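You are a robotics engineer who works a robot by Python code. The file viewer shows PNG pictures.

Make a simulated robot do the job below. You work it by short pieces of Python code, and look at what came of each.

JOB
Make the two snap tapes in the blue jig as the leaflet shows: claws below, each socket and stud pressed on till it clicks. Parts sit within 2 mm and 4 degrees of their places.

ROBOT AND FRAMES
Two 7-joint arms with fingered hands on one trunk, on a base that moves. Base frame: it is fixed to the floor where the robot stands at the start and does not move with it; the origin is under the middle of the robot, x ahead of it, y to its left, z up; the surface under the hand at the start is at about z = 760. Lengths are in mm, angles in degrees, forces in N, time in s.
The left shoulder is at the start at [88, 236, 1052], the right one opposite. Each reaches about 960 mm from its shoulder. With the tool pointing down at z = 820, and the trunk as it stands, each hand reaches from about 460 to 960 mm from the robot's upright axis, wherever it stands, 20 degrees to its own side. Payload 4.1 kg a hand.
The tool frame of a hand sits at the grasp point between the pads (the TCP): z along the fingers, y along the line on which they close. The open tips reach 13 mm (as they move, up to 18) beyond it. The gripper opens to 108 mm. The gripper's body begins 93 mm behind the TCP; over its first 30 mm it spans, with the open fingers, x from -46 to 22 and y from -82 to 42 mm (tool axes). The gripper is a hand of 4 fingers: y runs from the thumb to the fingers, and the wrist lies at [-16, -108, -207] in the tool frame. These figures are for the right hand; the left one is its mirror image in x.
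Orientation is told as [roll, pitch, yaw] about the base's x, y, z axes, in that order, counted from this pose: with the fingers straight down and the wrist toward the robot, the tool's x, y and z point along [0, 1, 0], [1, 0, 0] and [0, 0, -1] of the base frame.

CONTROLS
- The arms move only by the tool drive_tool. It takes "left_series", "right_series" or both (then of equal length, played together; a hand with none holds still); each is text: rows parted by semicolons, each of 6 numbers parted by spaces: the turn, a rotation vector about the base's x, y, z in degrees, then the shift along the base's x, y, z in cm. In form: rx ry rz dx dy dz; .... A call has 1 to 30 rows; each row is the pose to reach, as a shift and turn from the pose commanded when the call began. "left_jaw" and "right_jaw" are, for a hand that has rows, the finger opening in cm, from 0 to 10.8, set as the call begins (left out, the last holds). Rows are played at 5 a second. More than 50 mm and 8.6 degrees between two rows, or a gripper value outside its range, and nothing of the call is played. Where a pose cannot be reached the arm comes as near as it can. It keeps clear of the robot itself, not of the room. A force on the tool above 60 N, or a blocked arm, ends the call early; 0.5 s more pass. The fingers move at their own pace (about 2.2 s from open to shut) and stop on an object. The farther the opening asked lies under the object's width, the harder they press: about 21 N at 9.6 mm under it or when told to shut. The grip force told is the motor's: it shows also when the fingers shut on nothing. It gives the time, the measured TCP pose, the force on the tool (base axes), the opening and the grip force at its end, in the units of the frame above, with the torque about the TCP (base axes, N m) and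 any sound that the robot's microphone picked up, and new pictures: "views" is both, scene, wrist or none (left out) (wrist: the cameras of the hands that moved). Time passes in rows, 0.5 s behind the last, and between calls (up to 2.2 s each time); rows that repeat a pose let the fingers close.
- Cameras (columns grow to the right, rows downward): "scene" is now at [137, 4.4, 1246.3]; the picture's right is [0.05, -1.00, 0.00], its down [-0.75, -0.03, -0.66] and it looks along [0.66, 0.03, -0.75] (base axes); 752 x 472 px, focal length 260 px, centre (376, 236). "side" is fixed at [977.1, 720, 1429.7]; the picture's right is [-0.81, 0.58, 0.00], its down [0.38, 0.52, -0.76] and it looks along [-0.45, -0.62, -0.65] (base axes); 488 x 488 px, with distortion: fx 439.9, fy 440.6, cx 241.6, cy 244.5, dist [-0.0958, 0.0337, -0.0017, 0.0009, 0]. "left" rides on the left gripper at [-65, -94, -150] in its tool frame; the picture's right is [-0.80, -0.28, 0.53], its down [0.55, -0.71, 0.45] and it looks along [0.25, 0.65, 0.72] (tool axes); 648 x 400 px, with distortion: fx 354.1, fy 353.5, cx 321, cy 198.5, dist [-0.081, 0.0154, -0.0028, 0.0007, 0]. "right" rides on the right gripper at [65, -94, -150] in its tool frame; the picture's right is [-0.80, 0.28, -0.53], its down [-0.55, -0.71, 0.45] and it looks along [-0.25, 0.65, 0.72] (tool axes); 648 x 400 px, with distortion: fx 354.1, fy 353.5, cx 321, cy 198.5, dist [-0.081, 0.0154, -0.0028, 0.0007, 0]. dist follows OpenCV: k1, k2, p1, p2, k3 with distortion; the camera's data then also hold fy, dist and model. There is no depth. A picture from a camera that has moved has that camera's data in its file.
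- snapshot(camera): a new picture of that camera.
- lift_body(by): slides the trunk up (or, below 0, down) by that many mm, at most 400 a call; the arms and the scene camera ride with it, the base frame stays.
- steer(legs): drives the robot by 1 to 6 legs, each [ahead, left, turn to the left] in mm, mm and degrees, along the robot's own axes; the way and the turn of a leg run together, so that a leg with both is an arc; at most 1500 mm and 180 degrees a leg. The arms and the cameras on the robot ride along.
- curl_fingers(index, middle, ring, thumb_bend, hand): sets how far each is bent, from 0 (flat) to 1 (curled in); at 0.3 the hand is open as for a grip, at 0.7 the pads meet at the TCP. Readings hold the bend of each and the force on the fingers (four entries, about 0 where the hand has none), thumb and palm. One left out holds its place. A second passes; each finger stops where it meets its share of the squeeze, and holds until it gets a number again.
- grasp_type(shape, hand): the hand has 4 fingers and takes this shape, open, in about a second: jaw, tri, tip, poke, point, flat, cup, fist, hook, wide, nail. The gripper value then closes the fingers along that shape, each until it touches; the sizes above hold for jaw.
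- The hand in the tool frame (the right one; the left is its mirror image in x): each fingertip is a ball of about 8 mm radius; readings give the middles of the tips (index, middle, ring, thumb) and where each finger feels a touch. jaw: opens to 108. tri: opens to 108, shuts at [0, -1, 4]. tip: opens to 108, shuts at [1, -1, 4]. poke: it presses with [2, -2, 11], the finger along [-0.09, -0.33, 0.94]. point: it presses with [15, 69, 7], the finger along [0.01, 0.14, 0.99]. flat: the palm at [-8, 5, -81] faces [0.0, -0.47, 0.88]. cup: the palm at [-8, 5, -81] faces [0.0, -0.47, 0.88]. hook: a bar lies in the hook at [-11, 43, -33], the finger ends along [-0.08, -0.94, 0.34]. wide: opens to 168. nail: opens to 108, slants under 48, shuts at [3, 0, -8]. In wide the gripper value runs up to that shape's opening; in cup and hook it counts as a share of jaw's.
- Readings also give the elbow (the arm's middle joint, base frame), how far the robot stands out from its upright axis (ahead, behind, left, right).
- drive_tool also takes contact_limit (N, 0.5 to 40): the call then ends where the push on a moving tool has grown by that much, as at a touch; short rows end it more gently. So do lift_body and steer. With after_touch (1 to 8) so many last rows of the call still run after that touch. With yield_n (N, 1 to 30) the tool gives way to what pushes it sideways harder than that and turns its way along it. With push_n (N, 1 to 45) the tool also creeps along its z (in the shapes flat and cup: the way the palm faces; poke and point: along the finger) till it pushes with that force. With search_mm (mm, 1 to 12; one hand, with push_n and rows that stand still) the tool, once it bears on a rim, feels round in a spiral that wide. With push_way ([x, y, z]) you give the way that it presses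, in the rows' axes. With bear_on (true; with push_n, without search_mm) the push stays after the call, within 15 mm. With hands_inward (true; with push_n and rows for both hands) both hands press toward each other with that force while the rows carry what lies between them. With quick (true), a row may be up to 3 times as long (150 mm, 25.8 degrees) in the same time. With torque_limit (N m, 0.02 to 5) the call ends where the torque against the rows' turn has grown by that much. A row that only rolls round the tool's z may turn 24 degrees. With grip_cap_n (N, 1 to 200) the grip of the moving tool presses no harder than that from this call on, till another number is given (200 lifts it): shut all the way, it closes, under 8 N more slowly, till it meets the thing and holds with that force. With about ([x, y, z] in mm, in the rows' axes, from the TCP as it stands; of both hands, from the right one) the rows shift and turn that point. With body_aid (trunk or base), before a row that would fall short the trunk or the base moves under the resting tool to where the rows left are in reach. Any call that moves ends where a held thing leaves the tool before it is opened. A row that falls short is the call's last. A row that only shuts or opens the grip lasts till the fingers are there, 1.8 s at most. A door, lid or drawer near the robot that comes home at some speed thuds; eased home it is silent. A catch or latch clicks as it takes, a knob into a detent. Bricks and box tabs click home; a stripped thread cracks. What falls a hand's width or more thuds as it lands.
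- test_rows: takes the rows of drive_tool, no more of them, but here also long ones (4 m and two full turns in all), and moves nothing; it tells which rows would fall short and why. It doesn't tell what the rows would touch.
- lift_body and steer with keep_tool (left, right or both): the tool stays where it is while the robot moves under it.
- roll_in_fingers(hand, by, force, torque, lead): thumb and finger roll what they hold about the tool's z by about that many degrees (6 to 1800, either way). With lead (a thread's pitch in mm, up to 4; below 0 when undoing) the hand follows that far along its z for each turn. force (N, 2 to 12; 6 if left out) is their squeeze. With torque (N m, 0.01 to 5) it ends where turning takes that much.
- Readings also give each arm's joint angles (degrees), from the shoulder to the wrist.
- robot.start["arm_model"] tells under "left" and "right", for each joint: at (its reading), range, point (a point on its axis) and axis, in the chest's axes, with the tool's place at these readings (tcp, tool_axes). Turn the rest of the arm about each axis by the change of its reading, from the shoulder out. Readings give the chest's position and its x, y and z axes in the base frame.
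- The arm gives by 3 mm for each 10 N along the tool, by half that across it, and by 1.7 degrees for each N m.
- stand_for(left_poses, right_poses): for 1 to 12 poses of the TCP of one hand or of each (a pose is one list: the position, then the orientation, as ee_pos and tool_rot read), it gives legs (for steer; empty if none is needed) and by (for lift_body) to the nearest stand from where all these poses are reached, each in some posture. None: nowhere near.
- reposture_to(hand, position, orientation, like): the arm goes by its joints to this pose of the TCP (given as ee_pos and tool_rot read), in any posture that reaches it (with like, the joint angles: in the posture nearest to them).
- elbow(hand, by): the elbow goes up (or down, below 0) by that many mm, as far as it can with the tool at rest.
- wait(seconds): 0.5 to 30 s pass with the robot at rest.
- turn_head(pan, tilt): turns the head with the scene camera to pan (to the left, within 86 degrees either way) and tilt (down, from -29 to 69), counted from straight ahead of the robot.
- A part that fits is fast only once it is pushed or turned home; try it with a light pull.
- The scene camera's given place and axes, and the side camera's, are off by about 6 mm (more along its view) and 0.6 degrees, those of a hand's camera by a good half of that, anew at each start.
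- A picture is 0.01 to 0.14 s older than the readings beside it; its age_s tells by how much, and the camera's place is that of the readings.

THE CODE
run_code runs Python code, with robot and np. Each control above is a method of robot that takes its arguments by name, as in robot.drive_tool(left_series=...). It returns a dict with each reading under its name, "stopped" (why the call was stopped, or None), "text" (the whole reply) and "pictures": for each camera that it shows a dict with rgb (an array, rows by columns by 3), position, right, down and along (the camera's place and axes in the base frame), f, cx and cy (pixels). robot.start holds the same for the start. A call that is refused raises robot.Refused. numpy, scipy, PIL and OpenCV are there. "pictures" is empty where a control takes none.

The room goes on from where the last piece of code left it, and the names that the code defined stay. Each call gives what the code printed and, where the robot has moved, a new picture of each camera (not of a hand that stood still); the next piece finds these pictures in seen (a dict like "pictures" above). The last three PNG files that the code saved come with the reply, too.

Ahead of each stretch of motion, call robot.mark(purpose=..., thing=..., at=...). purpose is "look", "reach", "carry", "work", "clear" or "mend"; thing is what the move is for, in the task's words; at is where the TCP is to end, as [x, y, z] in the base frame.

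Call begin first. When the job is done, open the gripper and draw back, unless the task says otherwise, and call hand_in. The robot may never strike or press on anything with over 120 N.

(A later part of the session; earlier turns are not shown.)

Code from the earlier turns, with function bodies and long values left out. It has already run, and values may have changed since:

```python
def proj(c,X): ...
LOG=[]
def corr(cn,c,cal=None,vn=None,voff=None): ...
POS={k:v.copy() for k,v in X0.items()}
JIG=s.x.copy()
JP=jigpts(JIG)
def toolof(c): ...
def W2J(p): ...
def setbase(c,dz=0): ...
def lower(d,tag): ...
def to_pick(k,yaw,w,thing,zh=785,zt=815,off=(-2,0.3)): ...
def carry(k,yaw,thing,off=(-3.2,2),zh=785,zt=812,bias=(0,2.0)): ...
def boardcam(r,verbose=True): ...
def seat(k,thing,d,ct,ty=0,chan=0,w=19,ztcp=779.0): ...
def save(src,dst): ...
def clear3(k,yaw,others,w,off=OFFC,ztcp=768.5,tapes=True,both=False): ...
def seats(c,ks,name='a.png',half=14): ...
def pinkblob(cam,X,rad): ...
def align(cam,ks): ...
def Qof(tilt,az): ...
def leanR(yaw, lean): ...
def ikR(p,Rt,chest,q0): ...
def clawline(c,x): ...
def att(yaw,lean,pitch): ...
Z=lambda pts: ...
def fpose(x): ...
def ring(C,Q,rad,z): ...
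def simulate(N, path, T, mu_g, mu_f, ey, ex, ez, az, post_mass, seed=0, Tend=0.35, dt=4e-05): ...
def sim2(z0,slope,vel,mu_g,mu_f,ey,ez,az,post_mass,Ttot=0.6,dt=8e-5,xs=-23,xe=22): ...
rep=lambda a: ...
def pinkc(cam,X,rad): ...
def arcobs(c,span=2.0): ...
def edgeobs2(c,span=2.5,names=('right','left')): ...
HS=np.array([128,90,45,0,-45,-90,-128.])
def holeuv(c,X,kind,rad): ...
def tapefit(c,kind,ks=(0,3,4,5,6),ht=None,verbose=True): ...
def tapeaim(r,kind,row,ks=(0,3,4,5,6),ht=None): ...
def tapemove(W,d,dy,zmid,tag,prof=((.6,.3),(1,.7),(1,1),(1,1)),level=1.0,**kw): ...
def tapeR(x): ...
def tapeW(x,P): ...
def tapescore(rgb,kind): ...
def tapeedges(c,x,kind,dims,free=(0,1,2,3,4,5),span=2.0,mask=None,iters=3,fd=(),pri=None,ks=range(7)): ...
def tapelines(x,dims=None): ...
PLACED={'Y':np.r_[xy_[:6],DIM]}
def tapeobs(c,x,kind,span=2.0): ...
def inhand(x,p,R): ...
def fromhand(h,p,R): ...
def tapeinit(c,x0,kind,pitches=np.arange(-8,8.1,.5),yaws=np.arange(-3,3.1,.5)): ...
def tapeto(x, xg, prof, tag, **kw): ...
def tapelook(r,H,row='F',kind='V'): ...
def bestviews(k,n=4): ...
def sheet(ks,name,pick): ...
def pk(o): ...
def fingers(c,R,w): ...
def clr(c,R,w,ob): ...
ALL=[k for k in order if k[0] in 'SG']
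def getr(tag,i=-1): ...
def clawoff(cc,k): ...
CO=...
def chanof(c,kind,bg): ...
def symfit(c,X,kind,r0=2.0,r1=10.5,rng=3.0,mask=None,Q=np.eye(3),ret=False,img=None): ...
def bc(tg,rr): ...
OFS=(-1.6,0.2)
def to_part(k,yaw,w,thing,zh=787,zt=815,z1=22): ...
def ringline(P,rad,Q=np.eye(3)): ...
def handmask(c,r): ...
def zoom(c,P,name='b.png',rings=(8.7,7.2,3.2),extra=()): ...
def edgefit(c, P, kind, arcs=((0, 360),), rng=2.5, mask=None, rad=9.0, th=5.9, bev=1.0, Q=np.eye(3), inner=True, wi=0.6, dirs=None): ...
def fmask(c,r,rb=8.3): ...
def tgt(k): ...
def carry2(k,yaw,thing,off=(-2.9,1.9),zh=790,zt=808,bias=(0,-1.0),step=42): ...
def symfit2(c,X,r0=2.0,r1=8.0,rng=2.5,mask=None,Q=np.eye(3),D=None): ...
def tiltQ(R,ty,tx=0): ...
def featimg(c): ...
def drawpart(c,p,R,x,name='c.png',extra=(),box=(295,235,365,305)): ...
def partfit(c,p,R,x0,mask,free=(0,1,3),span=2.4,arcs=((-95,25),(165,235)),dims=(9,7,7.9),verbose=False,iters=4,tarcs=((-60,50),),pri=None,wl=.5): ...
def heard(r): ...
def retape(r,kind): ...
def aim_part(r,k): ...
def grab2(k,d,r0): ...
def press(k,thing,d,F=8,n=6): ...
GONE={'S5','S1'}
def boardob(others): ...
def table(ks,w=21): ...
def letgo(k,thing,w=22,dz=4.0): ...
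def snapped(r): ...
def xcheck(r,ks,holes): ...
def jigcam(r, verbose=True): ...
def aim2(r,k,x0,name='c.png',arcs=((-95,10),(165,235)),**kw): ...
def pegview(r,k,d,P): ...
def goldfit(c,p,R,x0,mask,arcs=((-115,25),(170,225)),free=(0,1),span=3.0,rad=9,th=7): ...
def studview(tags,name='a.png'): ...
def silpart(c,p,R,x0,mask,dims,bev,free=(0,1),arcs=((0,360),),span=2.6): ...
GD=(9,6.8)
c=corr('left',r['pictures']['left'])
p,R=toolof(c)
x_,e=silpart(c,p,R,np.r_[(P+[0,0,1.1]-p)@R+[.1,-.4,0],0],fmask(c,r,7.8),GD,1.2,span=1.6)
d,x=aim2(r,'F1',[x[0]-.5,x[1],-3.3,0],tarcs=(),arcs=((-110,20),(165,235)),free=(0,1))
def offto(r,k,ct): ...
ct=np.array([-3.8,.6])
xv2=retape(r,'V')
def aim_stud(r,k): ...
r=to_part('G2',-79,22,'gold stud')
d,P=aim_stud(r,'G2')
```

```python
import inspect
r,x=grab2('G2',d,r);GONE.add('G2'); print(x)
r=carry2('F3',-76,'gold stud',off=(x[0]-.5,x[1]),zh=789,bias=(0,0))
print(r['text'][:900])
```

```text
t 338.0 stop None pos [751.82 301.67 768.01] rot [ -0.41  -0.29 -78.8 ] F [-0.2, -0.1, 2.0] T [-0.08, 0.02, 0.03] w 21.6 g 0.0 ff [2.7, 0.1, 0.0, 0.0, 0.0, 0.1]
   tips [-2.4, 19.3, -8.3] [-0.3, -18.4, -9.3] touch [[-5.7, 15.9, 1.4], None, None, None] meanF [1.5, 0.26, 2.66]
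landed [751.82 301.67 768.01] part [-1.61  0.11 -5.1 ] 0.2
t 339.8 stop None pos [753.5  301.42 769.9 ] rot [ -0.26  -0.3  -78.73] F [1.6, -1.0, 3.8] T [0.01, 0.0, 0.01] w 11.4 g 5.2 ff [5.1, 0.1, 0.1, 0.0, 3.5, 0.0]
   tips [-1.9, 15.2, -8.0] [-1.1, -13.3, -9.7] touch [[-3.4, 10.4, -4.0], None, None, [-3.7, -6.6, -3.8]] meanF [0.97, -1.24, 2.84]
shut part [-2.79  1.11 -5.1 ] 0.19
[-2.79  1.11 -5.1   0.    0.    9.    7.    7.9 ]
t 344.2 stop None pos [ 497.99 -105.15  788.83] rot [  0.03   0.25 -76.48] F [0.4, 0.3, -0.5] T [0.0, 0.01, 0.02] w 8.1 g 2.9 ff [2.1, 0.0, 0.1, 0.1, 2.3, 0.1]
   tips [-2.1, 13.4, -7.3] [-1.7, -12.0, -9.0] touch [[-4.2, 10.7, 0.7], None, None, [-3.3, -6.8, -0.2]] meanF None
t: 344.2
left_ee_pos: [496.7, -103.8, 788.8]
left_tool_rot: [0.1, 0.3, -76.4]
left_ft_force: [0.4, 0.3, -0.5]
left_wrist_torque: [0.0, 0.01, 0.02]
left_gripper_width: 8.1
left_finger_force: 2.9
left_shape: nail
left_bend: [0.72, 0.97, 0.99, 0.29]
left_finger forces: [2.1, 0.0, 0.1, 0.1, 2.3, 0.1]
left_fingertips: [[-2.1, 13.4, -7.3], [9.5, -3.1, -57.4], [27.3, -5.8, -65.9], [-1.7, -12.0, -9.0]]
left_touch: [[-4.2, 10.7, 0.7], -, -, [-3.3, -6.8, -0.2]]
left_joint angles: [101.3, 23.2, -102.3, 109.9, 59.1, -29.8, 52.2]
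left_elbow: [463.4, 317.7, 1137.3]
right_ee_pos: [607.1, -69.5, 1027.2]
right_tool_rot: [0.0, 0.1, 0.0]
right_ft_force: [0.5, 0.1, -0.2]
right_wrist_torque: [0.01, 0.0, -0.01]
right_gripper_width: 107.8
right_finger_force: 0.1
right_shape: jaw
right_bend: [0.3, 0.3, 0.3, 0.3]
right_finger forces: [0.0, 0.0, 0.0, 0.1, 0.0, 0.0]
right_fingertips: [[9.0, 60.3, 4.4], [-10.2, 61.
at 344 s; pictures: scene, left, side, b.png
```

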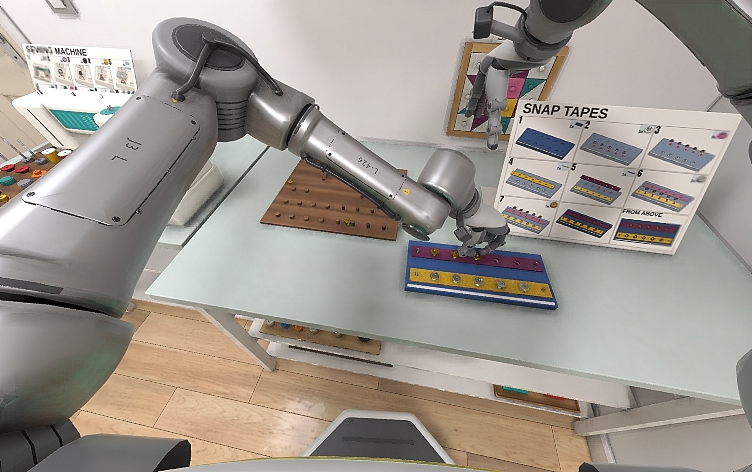

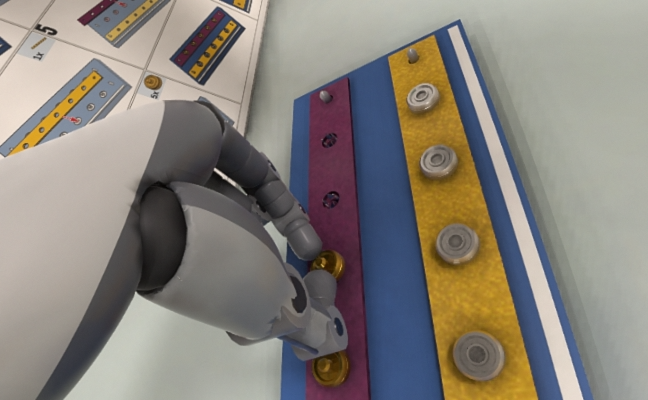

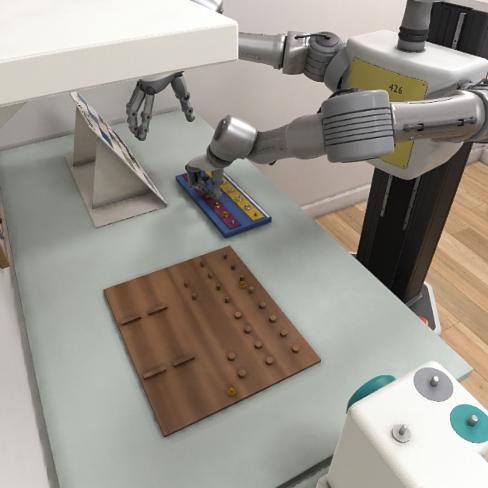

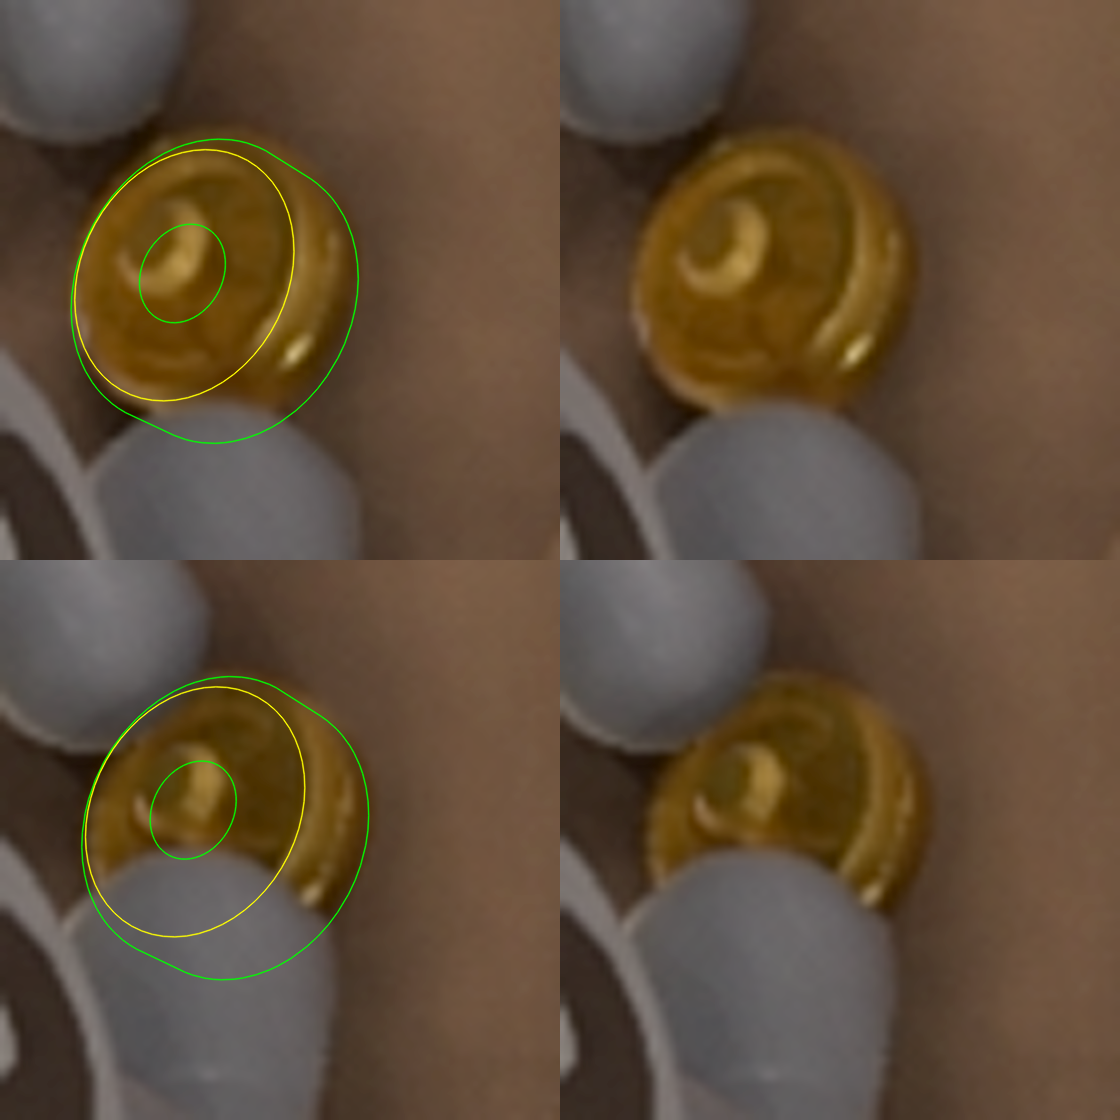

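```python
out=aim2(r,'F3',[x[0]-.5,x[1],-2.5,0],tarcs=(),arcs=((-110,20),(165,235)),free=(0,1))
print(out)
print([l if isinstance(l,str) else (l[0] if isinstance(l,(list,tuple)) else l) for l in (list(LOG.keys()) if isinstance(LOG,dict) else LOG)][-14:] if isinstance(LOG,dict) else type(LOG))
```

```text
jig corr [-0.72  0.72 -0.41  0.09 -0.23  0.  ] {'far': (5, 0.35), 'sin': (20, -0.05), 'sout': (20, 0.1), 'right': (11, 0.15), 'sr': (3, -0.15)} arcs 0  {'Y': (56, 0.14), 'V': (61, 0.3)}
   near marks {'V4': [-0.4, 0.2]} shift [ 0.33 -0.13]
held [-3.51  0.95 -2.5   0.    0.  ] fit 0.11 tcp [ 498.18 -104.32  788.63] d [ 1.08  0.75 -7.52]
(array([ 1.08,  0.75, -7.52]), array([-3.51,  0.95, -2.5 ,  0.  ,  0.  ,  9.  ,  7.  ,  7.9 ]))
<class 'list'>
at 344 s; pictures: c.png
```

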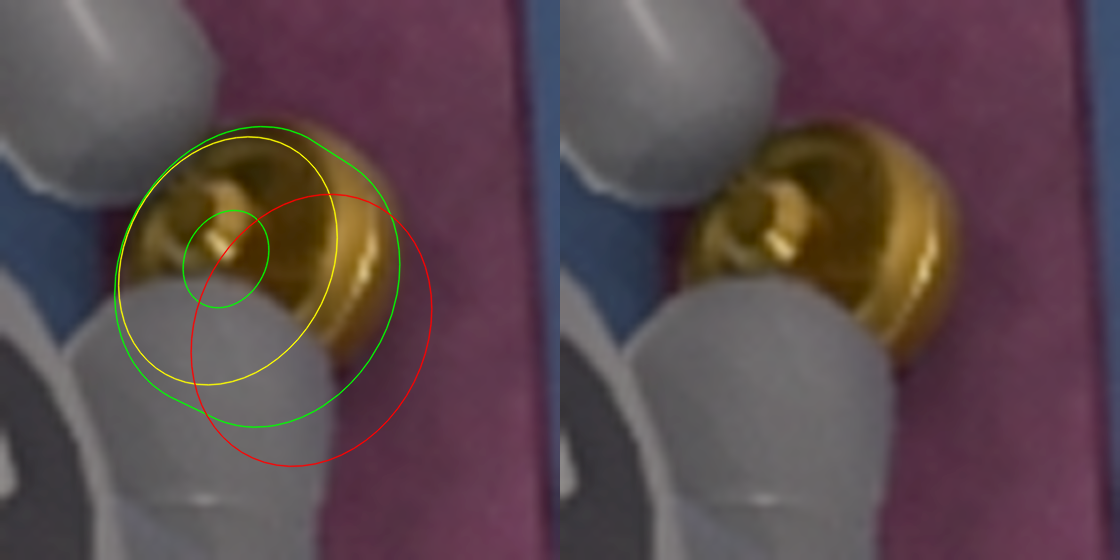

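```python
ct=np.array([-3.4,1.25,-2.5])
d=offto(r,'F3',ct); print(d)
import dis,types
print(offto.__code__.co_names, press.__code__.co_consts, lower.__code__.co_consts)
```

```text
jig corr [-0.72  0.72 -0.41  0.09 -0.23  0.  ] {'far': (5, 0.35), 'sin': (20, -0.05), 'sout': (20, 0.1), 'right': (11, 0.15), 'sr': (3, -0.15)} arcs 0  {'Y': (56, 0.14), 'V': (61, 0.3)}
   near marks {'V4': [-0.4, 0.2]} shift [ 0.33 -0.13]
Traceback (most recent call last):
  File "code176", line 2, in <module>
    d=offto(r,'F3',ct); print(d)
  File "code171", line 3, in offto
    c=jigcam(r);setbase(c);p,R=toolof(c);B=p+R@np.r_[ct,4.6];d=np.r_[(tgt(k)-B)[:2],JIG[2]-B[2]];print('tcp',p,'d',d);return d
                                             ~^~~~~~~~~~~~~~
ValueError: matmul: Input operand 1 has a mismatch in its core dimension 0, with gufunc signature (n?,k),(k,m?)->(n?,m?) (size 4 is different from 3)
at 344 s; pictures: none, as the robot has not moved
```

```python
ct=np.array([-3.4,1.25])
d=offto(r,'F3',ct); print(d)
```

```text
jig corr [-0.72  0.72 -0.41  0.09 -0.23  0.  ] {'far': (5, 0.35), 'sin': (20, -0.05), 'sout': (20, 0.1), 'right': (11, 0.15), 'sr': (3, -0.15)} arcs 0  {'Y': (56, 0.14), 'V': (61, 0.3)}
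   near marks {'V4': [-0.4, 0.2]} shift [ 0.33 -0.13]
tcp [ 498.18 -104.32  788.63] d [ 0.9   1.01 -7.42]
[ 0.9   1.01 -7.42]
at 344 s; pictures: none, as the robot has not moved
```

```python
robot.mark(purpose='carry',thing='gold stud',at=[499,-103.5,788])
r=lower([.8*d[0],.8*d[1],-.6],'F3_low')
d=offto(r,'F3',ct)
```

```text
t 345.1 stop None pos [ 497.51 -104.18  789.55] rot [  0.03   0.17 -76.51] F [-0.6, -0.3, -0.2] T [-0.02, 0.01, 0.01] w 8.1 g 2.8 ff [2.1, 0.1, 0.0, 0.0, 2.3, 0.1]
   tips [-2.1, 13.4, -7.3] [-1.7, -12.0, -9.0] touch [[-3.7, 10.3, 1.0], None, None, [-2.8, -6.7, 0.0]] meanF None
jig corr [ 0.85  1.17 -0.93  0.1  -0.25  0.04] {'far': (6, 0.18), 'sin': (20, -0.06), 'sout': (20, 0.09), 'right': (11, 0.14), 'sr': (3, -0.11)} arcs 0  {'Y': (57, 0.14), 'V': (63, 0.38)}
   near marks {'V4': [-0.2, 0.1], 'V5': [-0.4, 0.3]} shift [ 0.2  -0.15]
tcp [ 499.23 -102.85  788.86] d [-0.15 -0.45 -7.64]
at 345 s; pictures: scene, side
```

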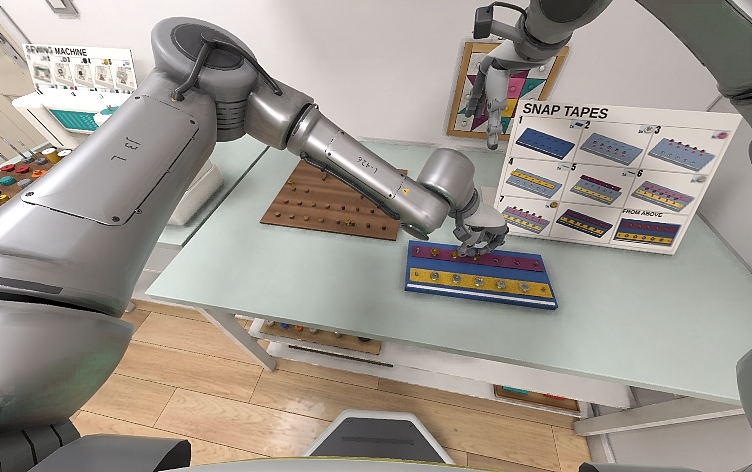

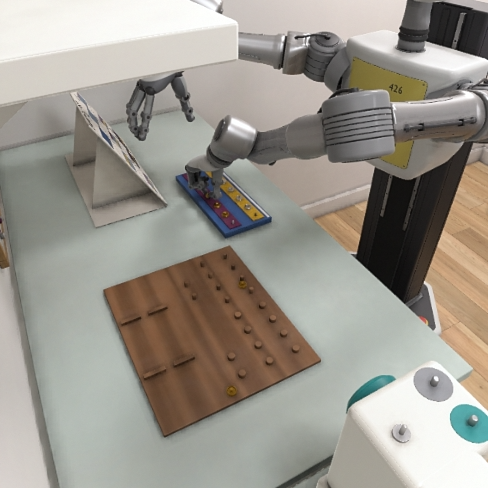

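```python
r=press('F3','gold stud',d*[.7,.7,1],n=6)
print(snapped(r), heard(r) if callable(heard) else '')
if snapped(r): r=letgo('F3','gold stud')
```

```text
t 346.6 stop None pos [ 497.81 -104.2   783.92] rot [ -0.02  -0.02 -76.43] F [0.8, 0.0, 9.8] T [-0.05, 0.0, 0.03] w 9.9 g 4.9 ff [10.7, 0.0, 0.0, 0.0, 8.7, 0.0]
   > heard: snap
   tips [-3.2, 12.6, -7.9] [-1.3, -11.8, -8.8] touch [[-2.6, 10.1, -2.2], None, None, [-3.0, -8.4, -1.0]] meanF [0.67, -0.3, 6.77]
True ['heard: snap']
t 347.7 stop None pos [ 498.53 -103.64  784.59] rot [ -0.03   0.05 -76.51] F [-1.0, -0.4, -0.7] T [0.01, -0.02, 0.0] w 22.6 g 0.1 ff [0.0, 0.0, 0.0, 0.0, 0.1, 0.0]
   tips [-1.5, 18.5, -8.1] [-1.5, -17.7, -9.4] touch None meanF None
jig corr [ 0.05  0.34  0.64  0.28 -0.23  0.04] {'far': (6, 0.23), 'sin': (20, -0.05), 'sout': (21, 0.1), 'right': (7, 0.15), 'sr': (3, -0.15)} arcs 0  {'Y': (56, 0.17), 'V': (56, 0.34)}
   near marks {'V4': [-0.5, 0.2]} shift [ 0.39 -0.13]
seat [0.38 0.54 9.8 ] tilt -8.3 fit 0.08
at 348 s; pictures: scene, left, side, c.png
```

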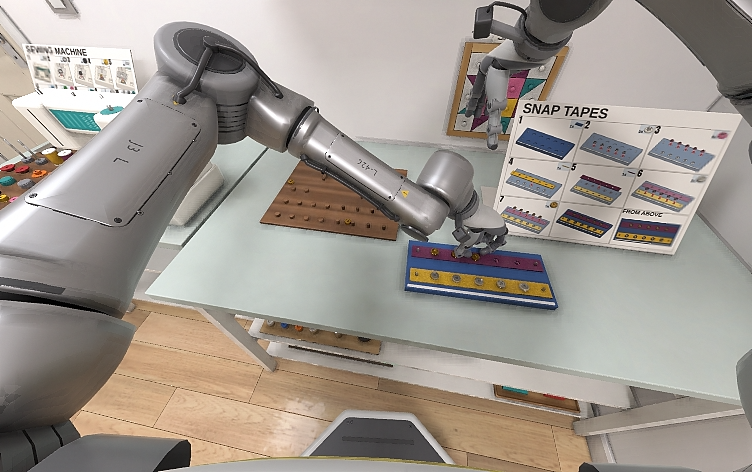

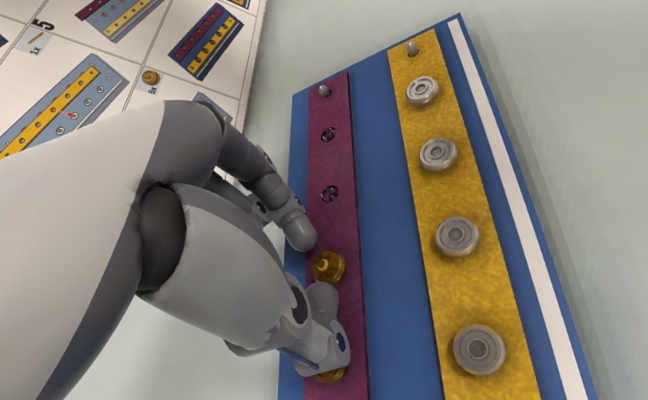

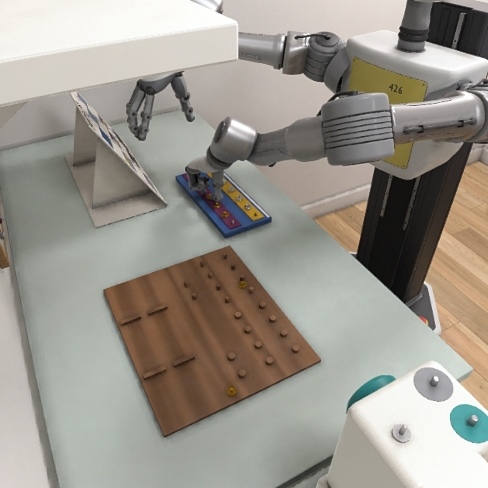

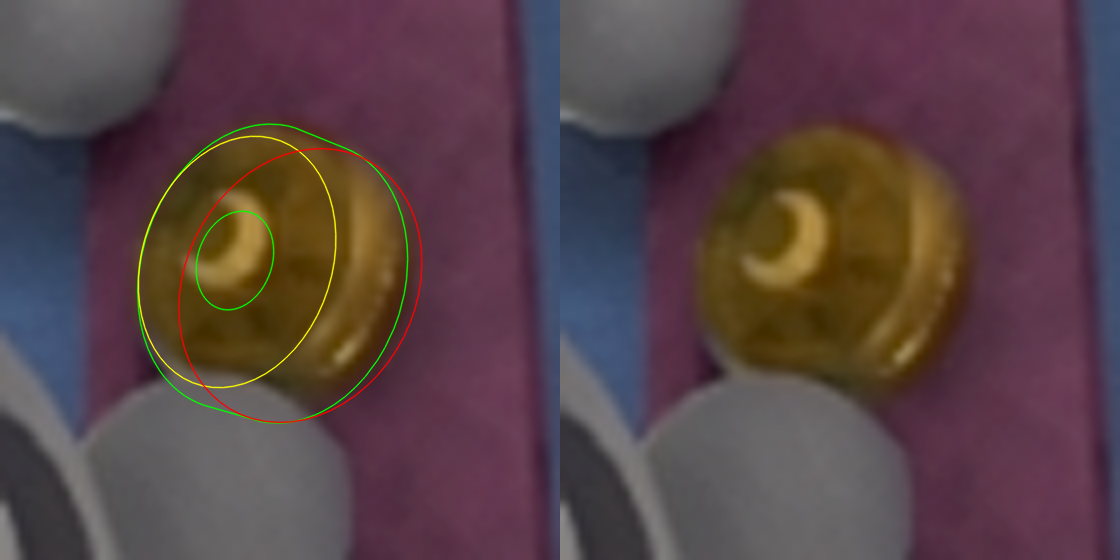

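```python
PLACED['V'][:6]=retape(r,'V')[:6]; setbase(jigcam(r))
r=to_part('G1',-45,22,'gold stud'); d,P=aim_stud(r,'G1'); pegview(r,'G1',d,P); print(d,P)
```

```text
jig corr [ 0.3   0.95 -0.28  0.04 -0.14  0.03] {'far': (6, -0.03), 'sin': (20, -0.05), 'sout': (21, 0.15), 'right': (8, 0.25), 'sr': (3, -0.1)} arcs 0  {'Y': (56, 0.14)}
n {np.str_('L'): 0, np.str_('R'): 7, np.str_('far'): 16, np.str_('h4'): 5, np.str_('h5'): 6, np.str_('near'): 25} med px 0.3 sd [0.05 0.1  0.04]
V moved [-0.52  0.41  0.   -0.02  0.    0.  ]
jig corr [ 0.28  0.95 -0.22  0.05 -0.14  0.04] {'far': (6, 0.0), 'sin': (20, -0.05), 'sout': (21, 0.1), 'right': (8, 0.27), 'sr': (3, -0.09)} arcs 0  {'Y': (56, 0.13), 'V': (56, 0.28)}
   near marks {'V4': [-0.3, 0.1]} shift [ 0.19 -0.09]
t 352.5 stop None pos [766.   385.5  786.55] rot [ -0.14  -0.06 -44.71] F [0.7, 0.3, 0.1] T [-0.01, -0.05, 0.02] w 22.4 g 0.0 ff [0.0, 0.0, 0.0, 0.1, 0.0, 0.0]
   tips [-2.2, 19.0, -7.1] [0.5, -19.2, -9.0] touch None meanF None
part-map [-2.  -1.7  0. ] [-1.64 -1.63 -0.  ] fit 0.3 d [ -0.75   1.53 -18.85] tcp [766.   385.5  786.55]
[ -0.75   1.53 -18.85] [764.91 385.54 773.5 ]
at 353 s; pictures: scene, left, side, a.png, b.png
```

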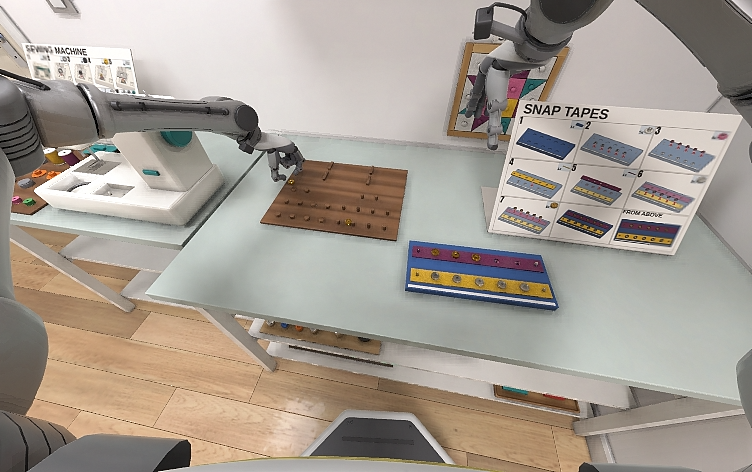

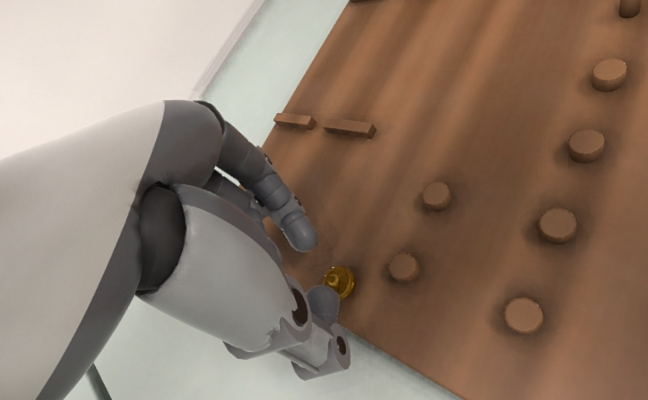

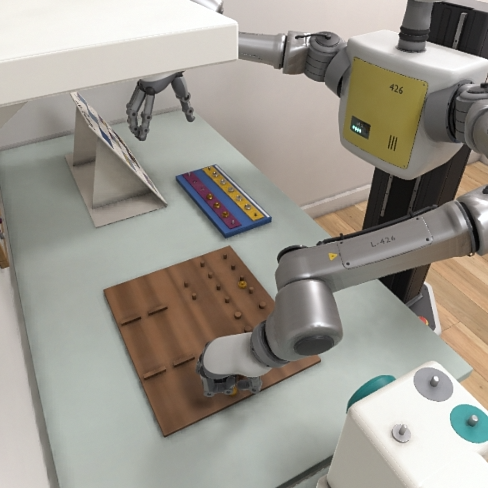

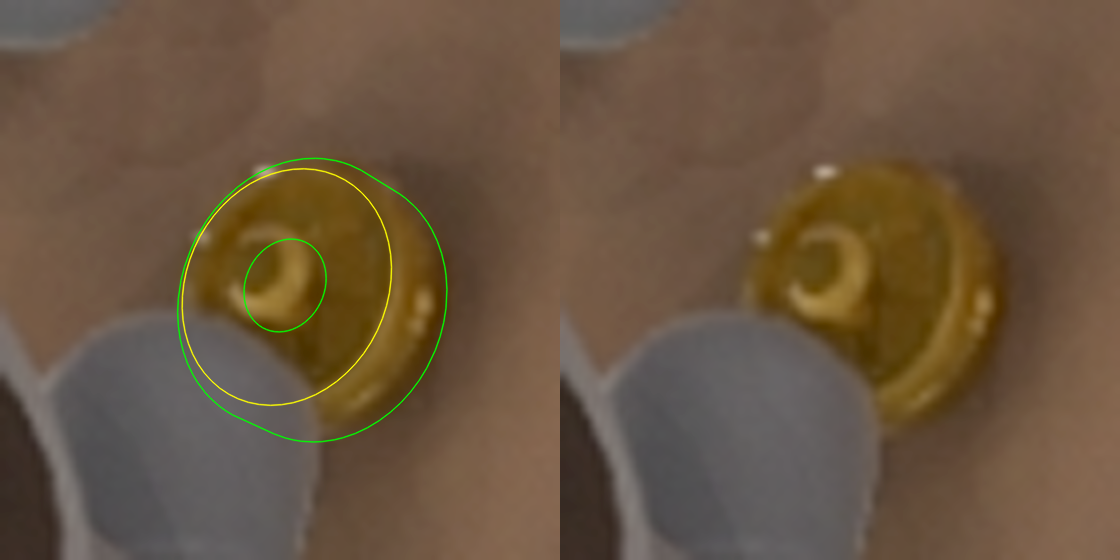

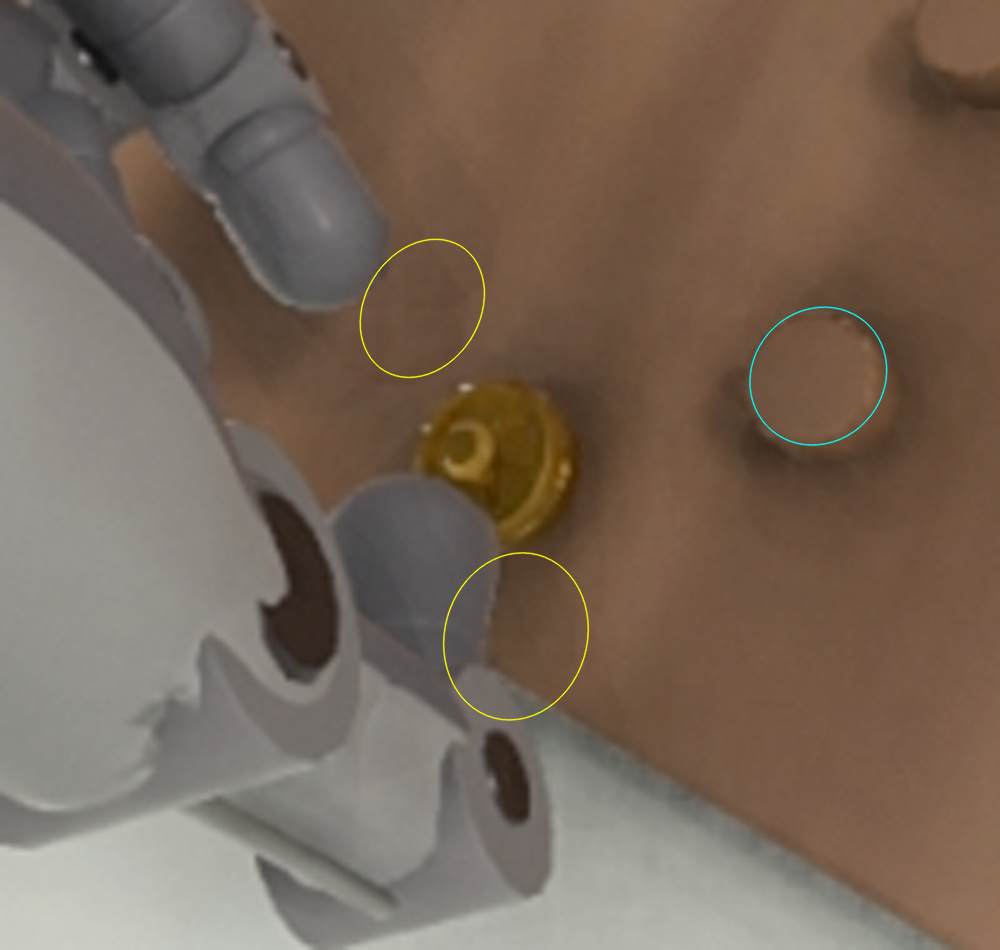

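```python
r,x=grab2('G1',d,r);GONE.add('G1'); print(x)
assert 7<r['left_gripper_width']<14
r=carry2('F4',-70,'gold stud',off=(x[0]-.5,x[1]),zh=789,bias=(0,0))
out=aim2(r,'F4',[x[0]-.5,x[1],-2.5,0],tarcs=(),arcs=((-110,20),(165,235)),free=(0,1))
```

```text
t 353.9 stop None pos [767.26 388.63 768.53] rot [ -0.02  -0.1  -44.72] F [0.5, -0.3, 3.6] T [-0.03, 0.01, 0.03] w 22.8 g 0.1 ff [3.2, 0.1, 0.1, 0.1, 0.0, 0.0]
   tips [-1.3, 18.8, -7.8] [0.5, -19.2, -9.0] touch [[-4.7, 16.3, 1.2], None, None, None] meanF [0.17, -0.86, 2.43]
landed [767.26 388.63 768.53] part [-1.75 -0.08 -5.1 ] 0.31
t 355.7 stop None pos [766.35 389.13 769.05] rot [  0.13  -0.13 -44.57] F [1.7, -0.5, 4.2] T [-0.02, 0.02, 0.03] w 11.9 g 5.1 ff [5.5, 0.0, 0.0, 0.1, 3.7, 0.0]
   tips [-2.3, 13.7, -6.6] [-1.3, -12.9, -8.7] touch [[-4.0, 9.5, -4.4], None, None, [-2.3, -8.2, -3.6]] meanF [1.0, -0.39, 3.22]
shut part [-2.91  0.35 -5.1 ] 0.2
[-2.91  0.35 -5.1   0.    0.    9.    7.    7.9 ]
t 361.5 stop None pos [ 492.6  -147.16  789.29] rot [ -0.28   0.06 -69.91] F [0.2, 0.7, 1.0] T [0.02, 0.0, 0.03] w 7.5 g 2.9 ff [2.8, 0.0, 0.0, 0.1, 3.3, 0.1]
   tips [-3.0, 12.6, -7.1] [-0.5, -11.9, -8.9] touch [[-5.0, 10.3, 1.6], None, None, [-4.1, -7.5, -0.9]] meanF None
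jig corr [ 0.41  0.3  -1.75 -0.   -0.03 -0.05] {'far': (3, -0.0), 'sin': (15, -0.1), 'sout': (15, 0.05), 'right': (14, 0.22), 'sr': (3, -0.1)} arcs 0  {'Y': (45, 0.12), 'V': (39, 0.24)}
   near marks {'V5': [-0.1, -0.0]} shift [0.1  0.04]
held [-3.24 -0.07 -2.5   0.    0.  ] fit 0.21 tcp [ 493.11 -146.92  787.58] d [ 0.8  -1.68 -6.5 ]
at 362 s; pictures: scene, left, side, b.png, c.png
```

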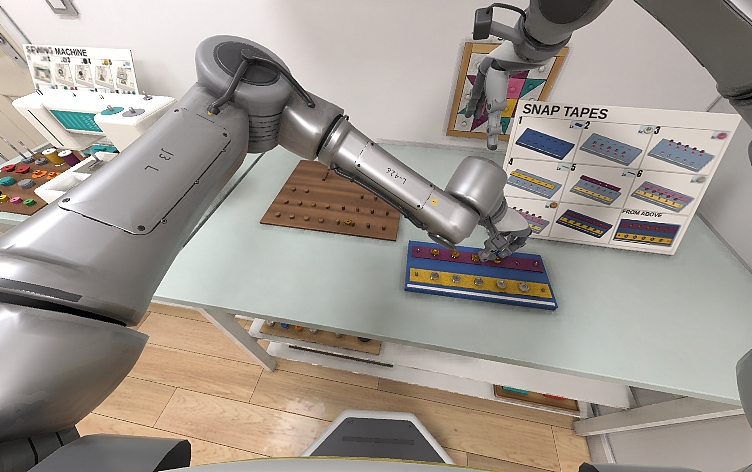

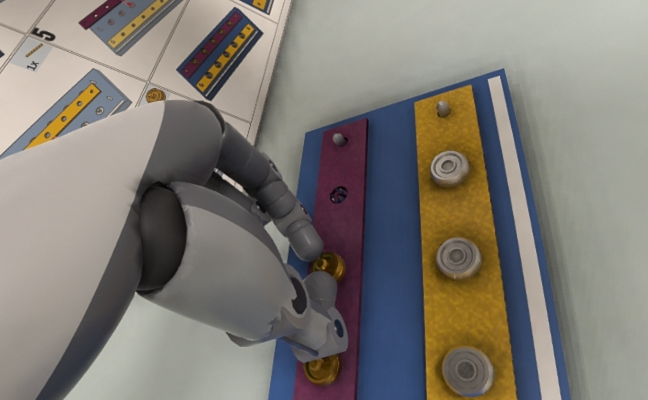

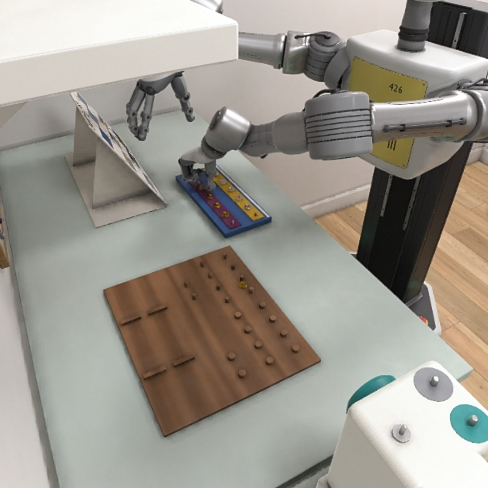

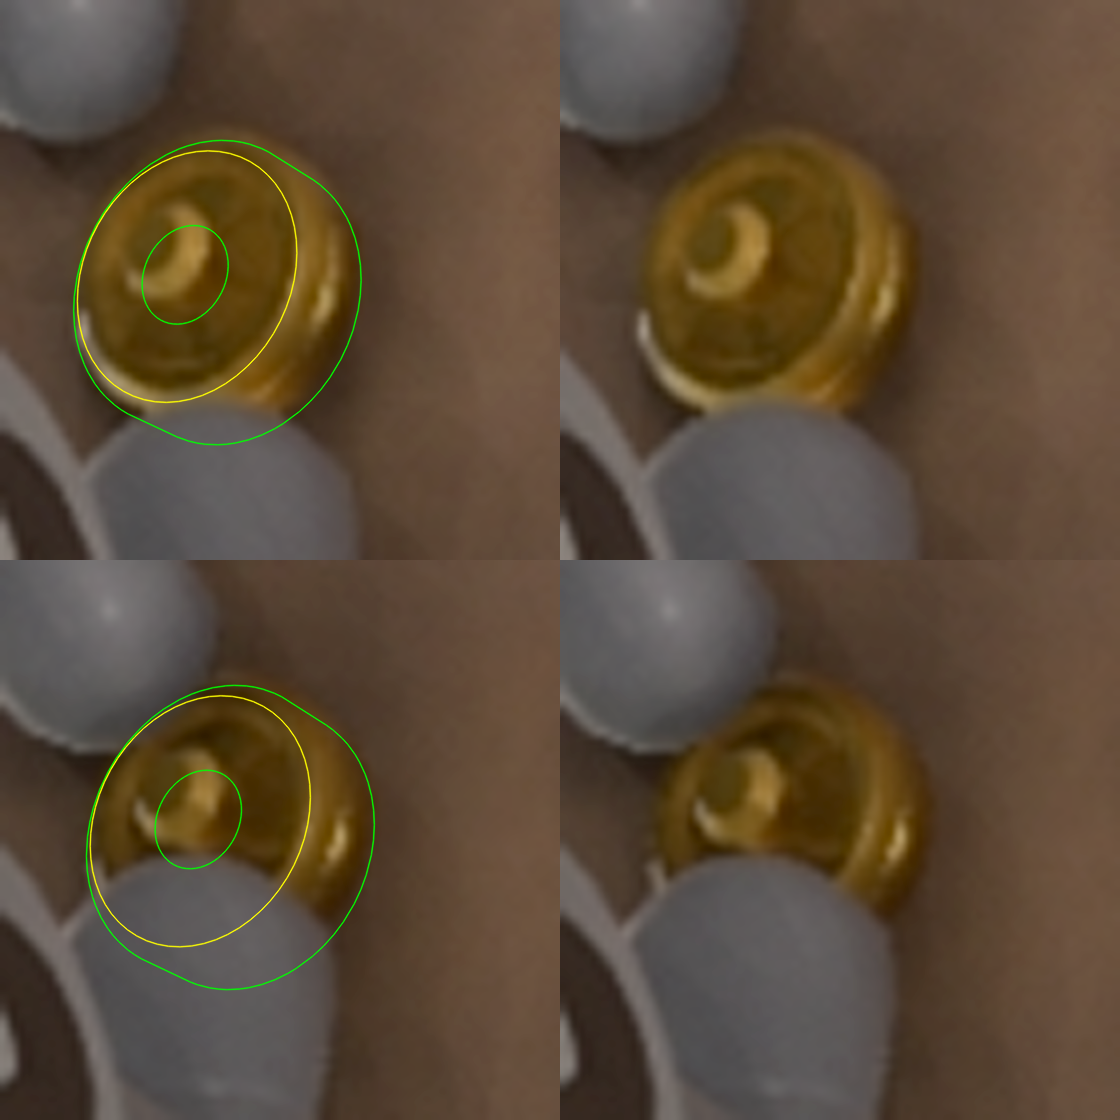

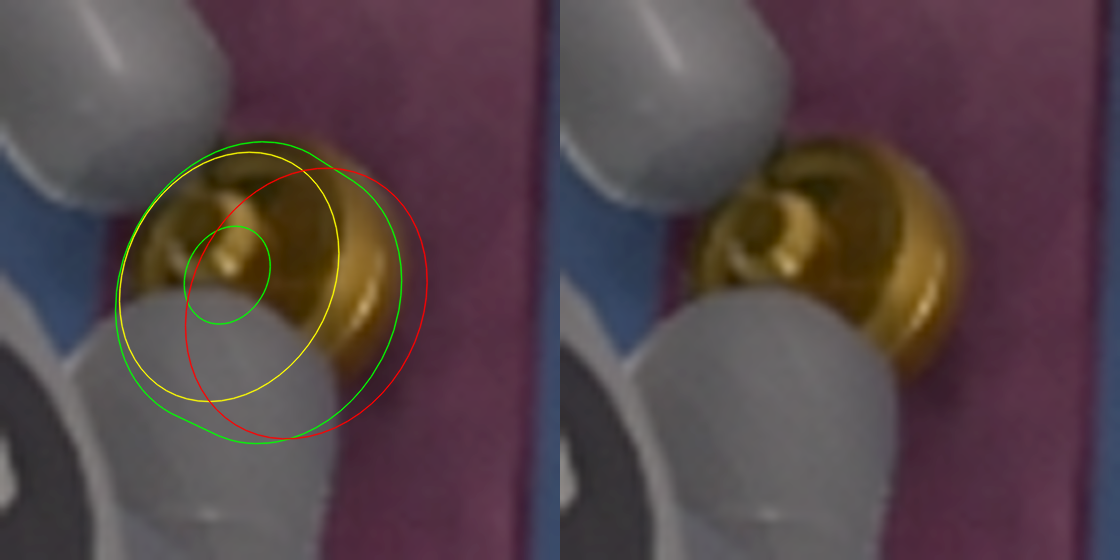

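```python
ct=np.array([-3.35,0.35])
d=offto(r,'F4',ct)
robot.mark(purpose='carry',thing='gold stud',at=[494,-148,787.5])
r=lower([.7*d[0],.7*d[1],-.3],'F4_low')
d=offto(r,'F4',ct)
```

```text
jig corr [ 0.41  0.3  -1.75 -0.   -0.03 -0.05] {'far': (3, -0.0), 'sin': (15, -0.1), 'sout': (15, 0.05), 'right': (14, 0.22), 'sr': (3, -0.1)} arcs 0  {'Y': (45, 0.12), 'V': (39, 0.24)}
   near marks {'V5': [-0.1, -0.0]} shift [0.1  0.04]
tcp [ 493.11 -146.92  787.58] d [ 0.76 -1.24 -6.4 ]
t 362.8 stop None pos [ 492.39 -148.23  787.63] rot [ -0.23   0.13 -69.97] F [-0.7, 0.6, 1.1] T [-0.01, -0.02, 0.0] w 7.5 g 3.7 ff [2.7, 0.0, 0.0, 0.1, 3.3, 0.1]
   tips [-3.0, 12.6, -7.1] [-0.5, -11.9, -8.9] touch [[-5.3, 9.3, 0.5], None, None, [-3.6, -6.6, -1.3]] meanF None
jig corr [ 0.67  0.22  0.06 -0.03 -0.02  0.02] {'far': (3, 0.01), 'sin': (15, -0.1), 'sout': (15, 0.09), 'right': (14, 0.18), 'sr': (3, -0.01)} arcs 0  {'Y': (44, 0.11), 'V': (40, 0.26)}
   near marks {'V5': [-0.0, 0.0]} shift [ 0.01 -0.04]
tcp [ 493.15 -148.1   787.76] d [ 0.71 -0.06 -6.58]
at 363 s; pictures: scene, side
```

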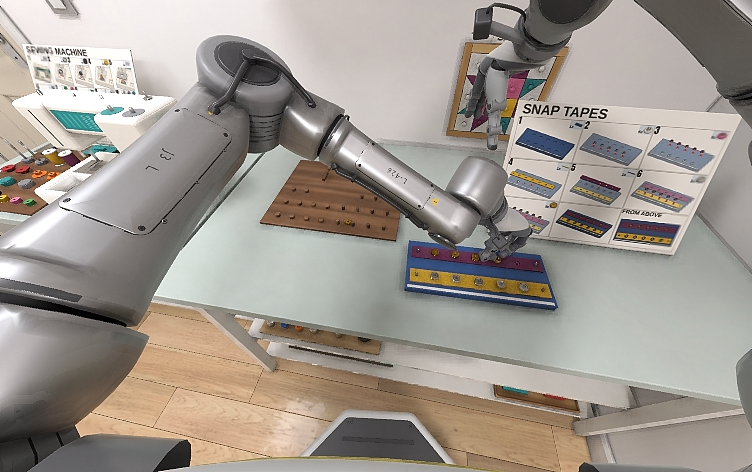

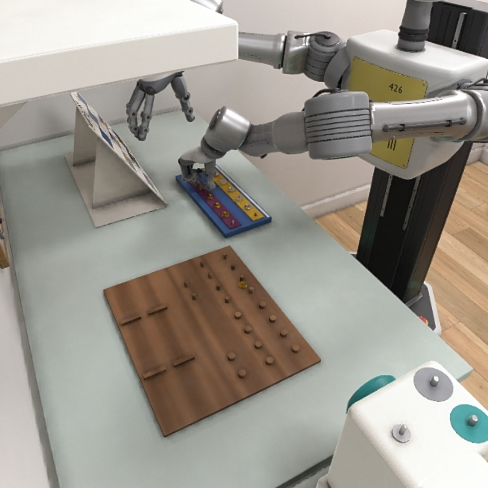

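```python
r=press('F4','gold stud',d*[.8,.8,1],n=6)
print(snapped(r))
if snapped(r): r=letgo('F4','gold stud')
```

```text
t 364.6 stop None pos [ 493.4  -148.82  784.38] rot [ -0.39  -0.13 -69.91] F [0.4, -1.7, 6.4] T [-0.03, -0.02, 0.0] w 10.8 g 5.0 ff [9.6, 0.0, 0.0, 0.0, 7.0, 0.1]
   > heard: snap
   tips [-3.2, 13.0, -8.2] [-1.2, -12.3, -9.5] touch [[-4.2, 8.6, -1.8], None, None, [-2.8, -8.2, -2.5]] meanF [-0.19, -0.12, 6.33]
True
t 365.8 stop None pos [ 491.89 -148.75  785.41] rot [ -0.29   0.16 -69.99] F [0.4, 0.1, 0.1] T [0.0, 0.01, -0.03] w 21.4 g 0.2 ff [0.0, 0.0, 0.0, 0.0, 0.0, 0.0]
   tips [-2.2, 18.1, -8.4] [-1.2, -17.6, -9.6] touch None meanF None
jig corr [ 2.    1.01 -1.05 -0.03 -0.07  0.02] {'far': (3, 0.04), 'sin': (15, -0.1), 'sout': (15, 0.05), 'right': (14, 0.23), 'sr': (3, -0.14)} arcs 0  {'Y': (44, 0.12), 'V': (40, 0.27)}
   near marks {'V5': [-0.2, -0.0]} shift [0.16 0.01]
seat [0.5  0.42 9.8 ] tilt -9.3 fit 0.12
at 366 s; pictures: scene, left, side, c.png
```

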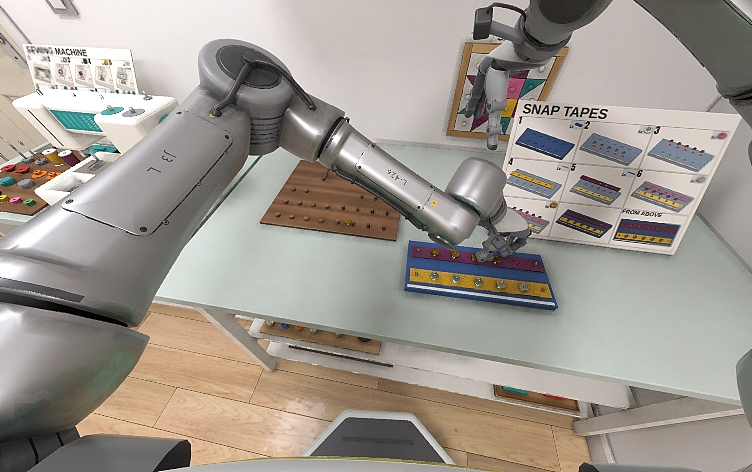

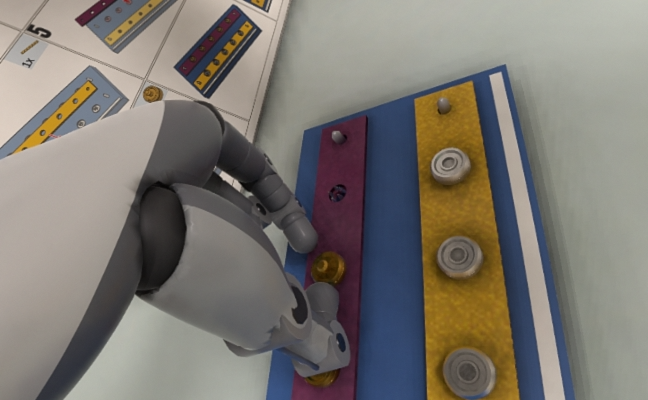

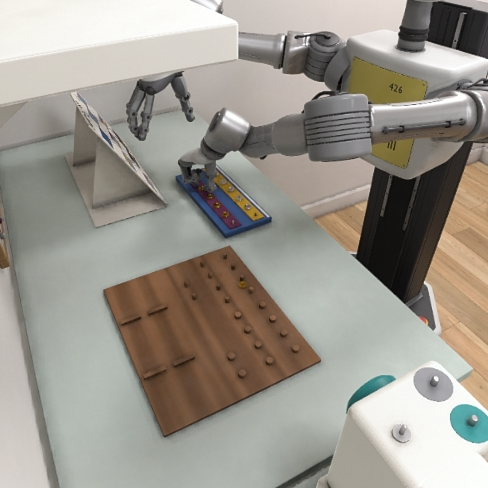

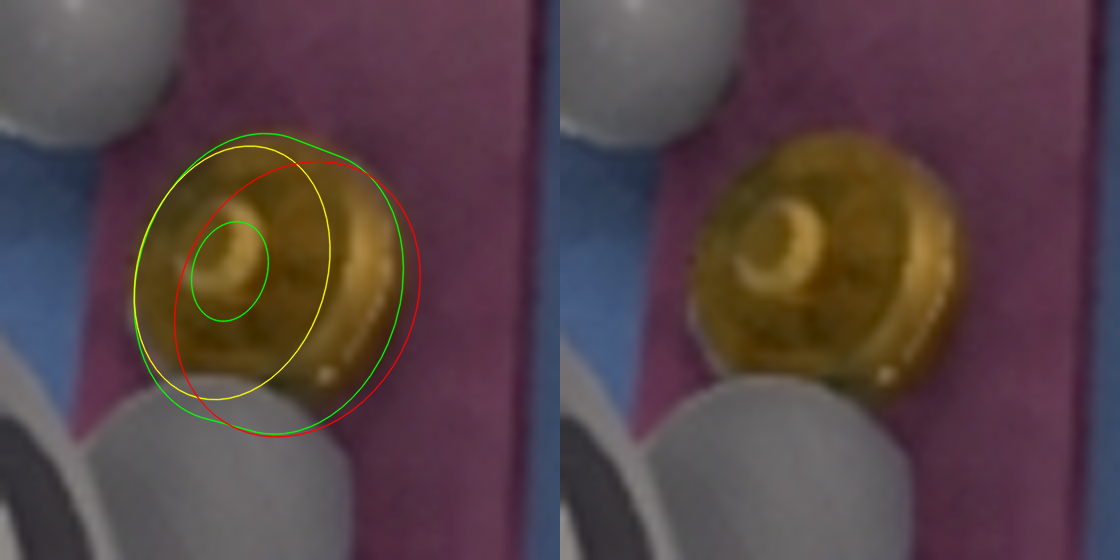

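```python
PLACED['V'][:6]=retape(r,'V')[:6]; setbase(jigcam(r))
r=to_part('G4',-8,22,'gold stud'); d,P=aim_stud(r,'G4'); pegview(r,'G4',d,P); print(d,P)
```

```text
jig corr [ 1.84  0.77 -1.07  0.01 -0.12  0.03] {'far': (3, 0.02), 'sin': (15, -0.1), 'sout': (15, 0.1), 'right': (14, 0.18), 'sr': (3, -0.14)} arcs 0  {'Y': (44, 0.12)}
n {np.str_('L'): 0, np.str_('R'): 7, np.str_('far'): 11, np.str_('h5'): 11, np.str_('near'): 19} med px 0.28 sd [0.08 0.1  0.06]
V moved [ 0.03 -0.23  0.    0.01  0.    0.  ]
jig corr [ 1.87  0.86 -1.04 -0.01 -0.11  0.02] {'far': (3, 0.05), 'sin': (15, -0.06), 'sout': (15, 0.09), 'right': (14, 0.16), 'sr': (3, -0.12)} arcs 0  {'Y': (44, 0.12), 'V': (40, 0.27)}
   near marks {'V5': [-0.3, 0.2]} shift [ 0.23 -0.12]
t 370.2 stop None pos [606.05 196.46 787.49] rot [-0.12  0.23 -8.05] F [-0.6, 0.1, -0.3] T [-0.01, 0.0, -0.03] w 22.1 g 0.1 ff [0.0, 0.0, 0.1, 0.0, 0.1, 0.0]
   tips [-2.2, 18.8, -8.0] [0.7, -18.5, -8.8] touch None meanF None
part-map [-0.7  0.8  0. ] [-0.56  0.77 -0.  ] fit 0.14 d [ -0.94   1.1  -19.79] tcp [606.05 196.46 787.49]
[ -0.94   1.1  -19.79] [605.72 196.16 773.5 ]
at 370 s; pictures: scene, left, side, a.png, b.png
```

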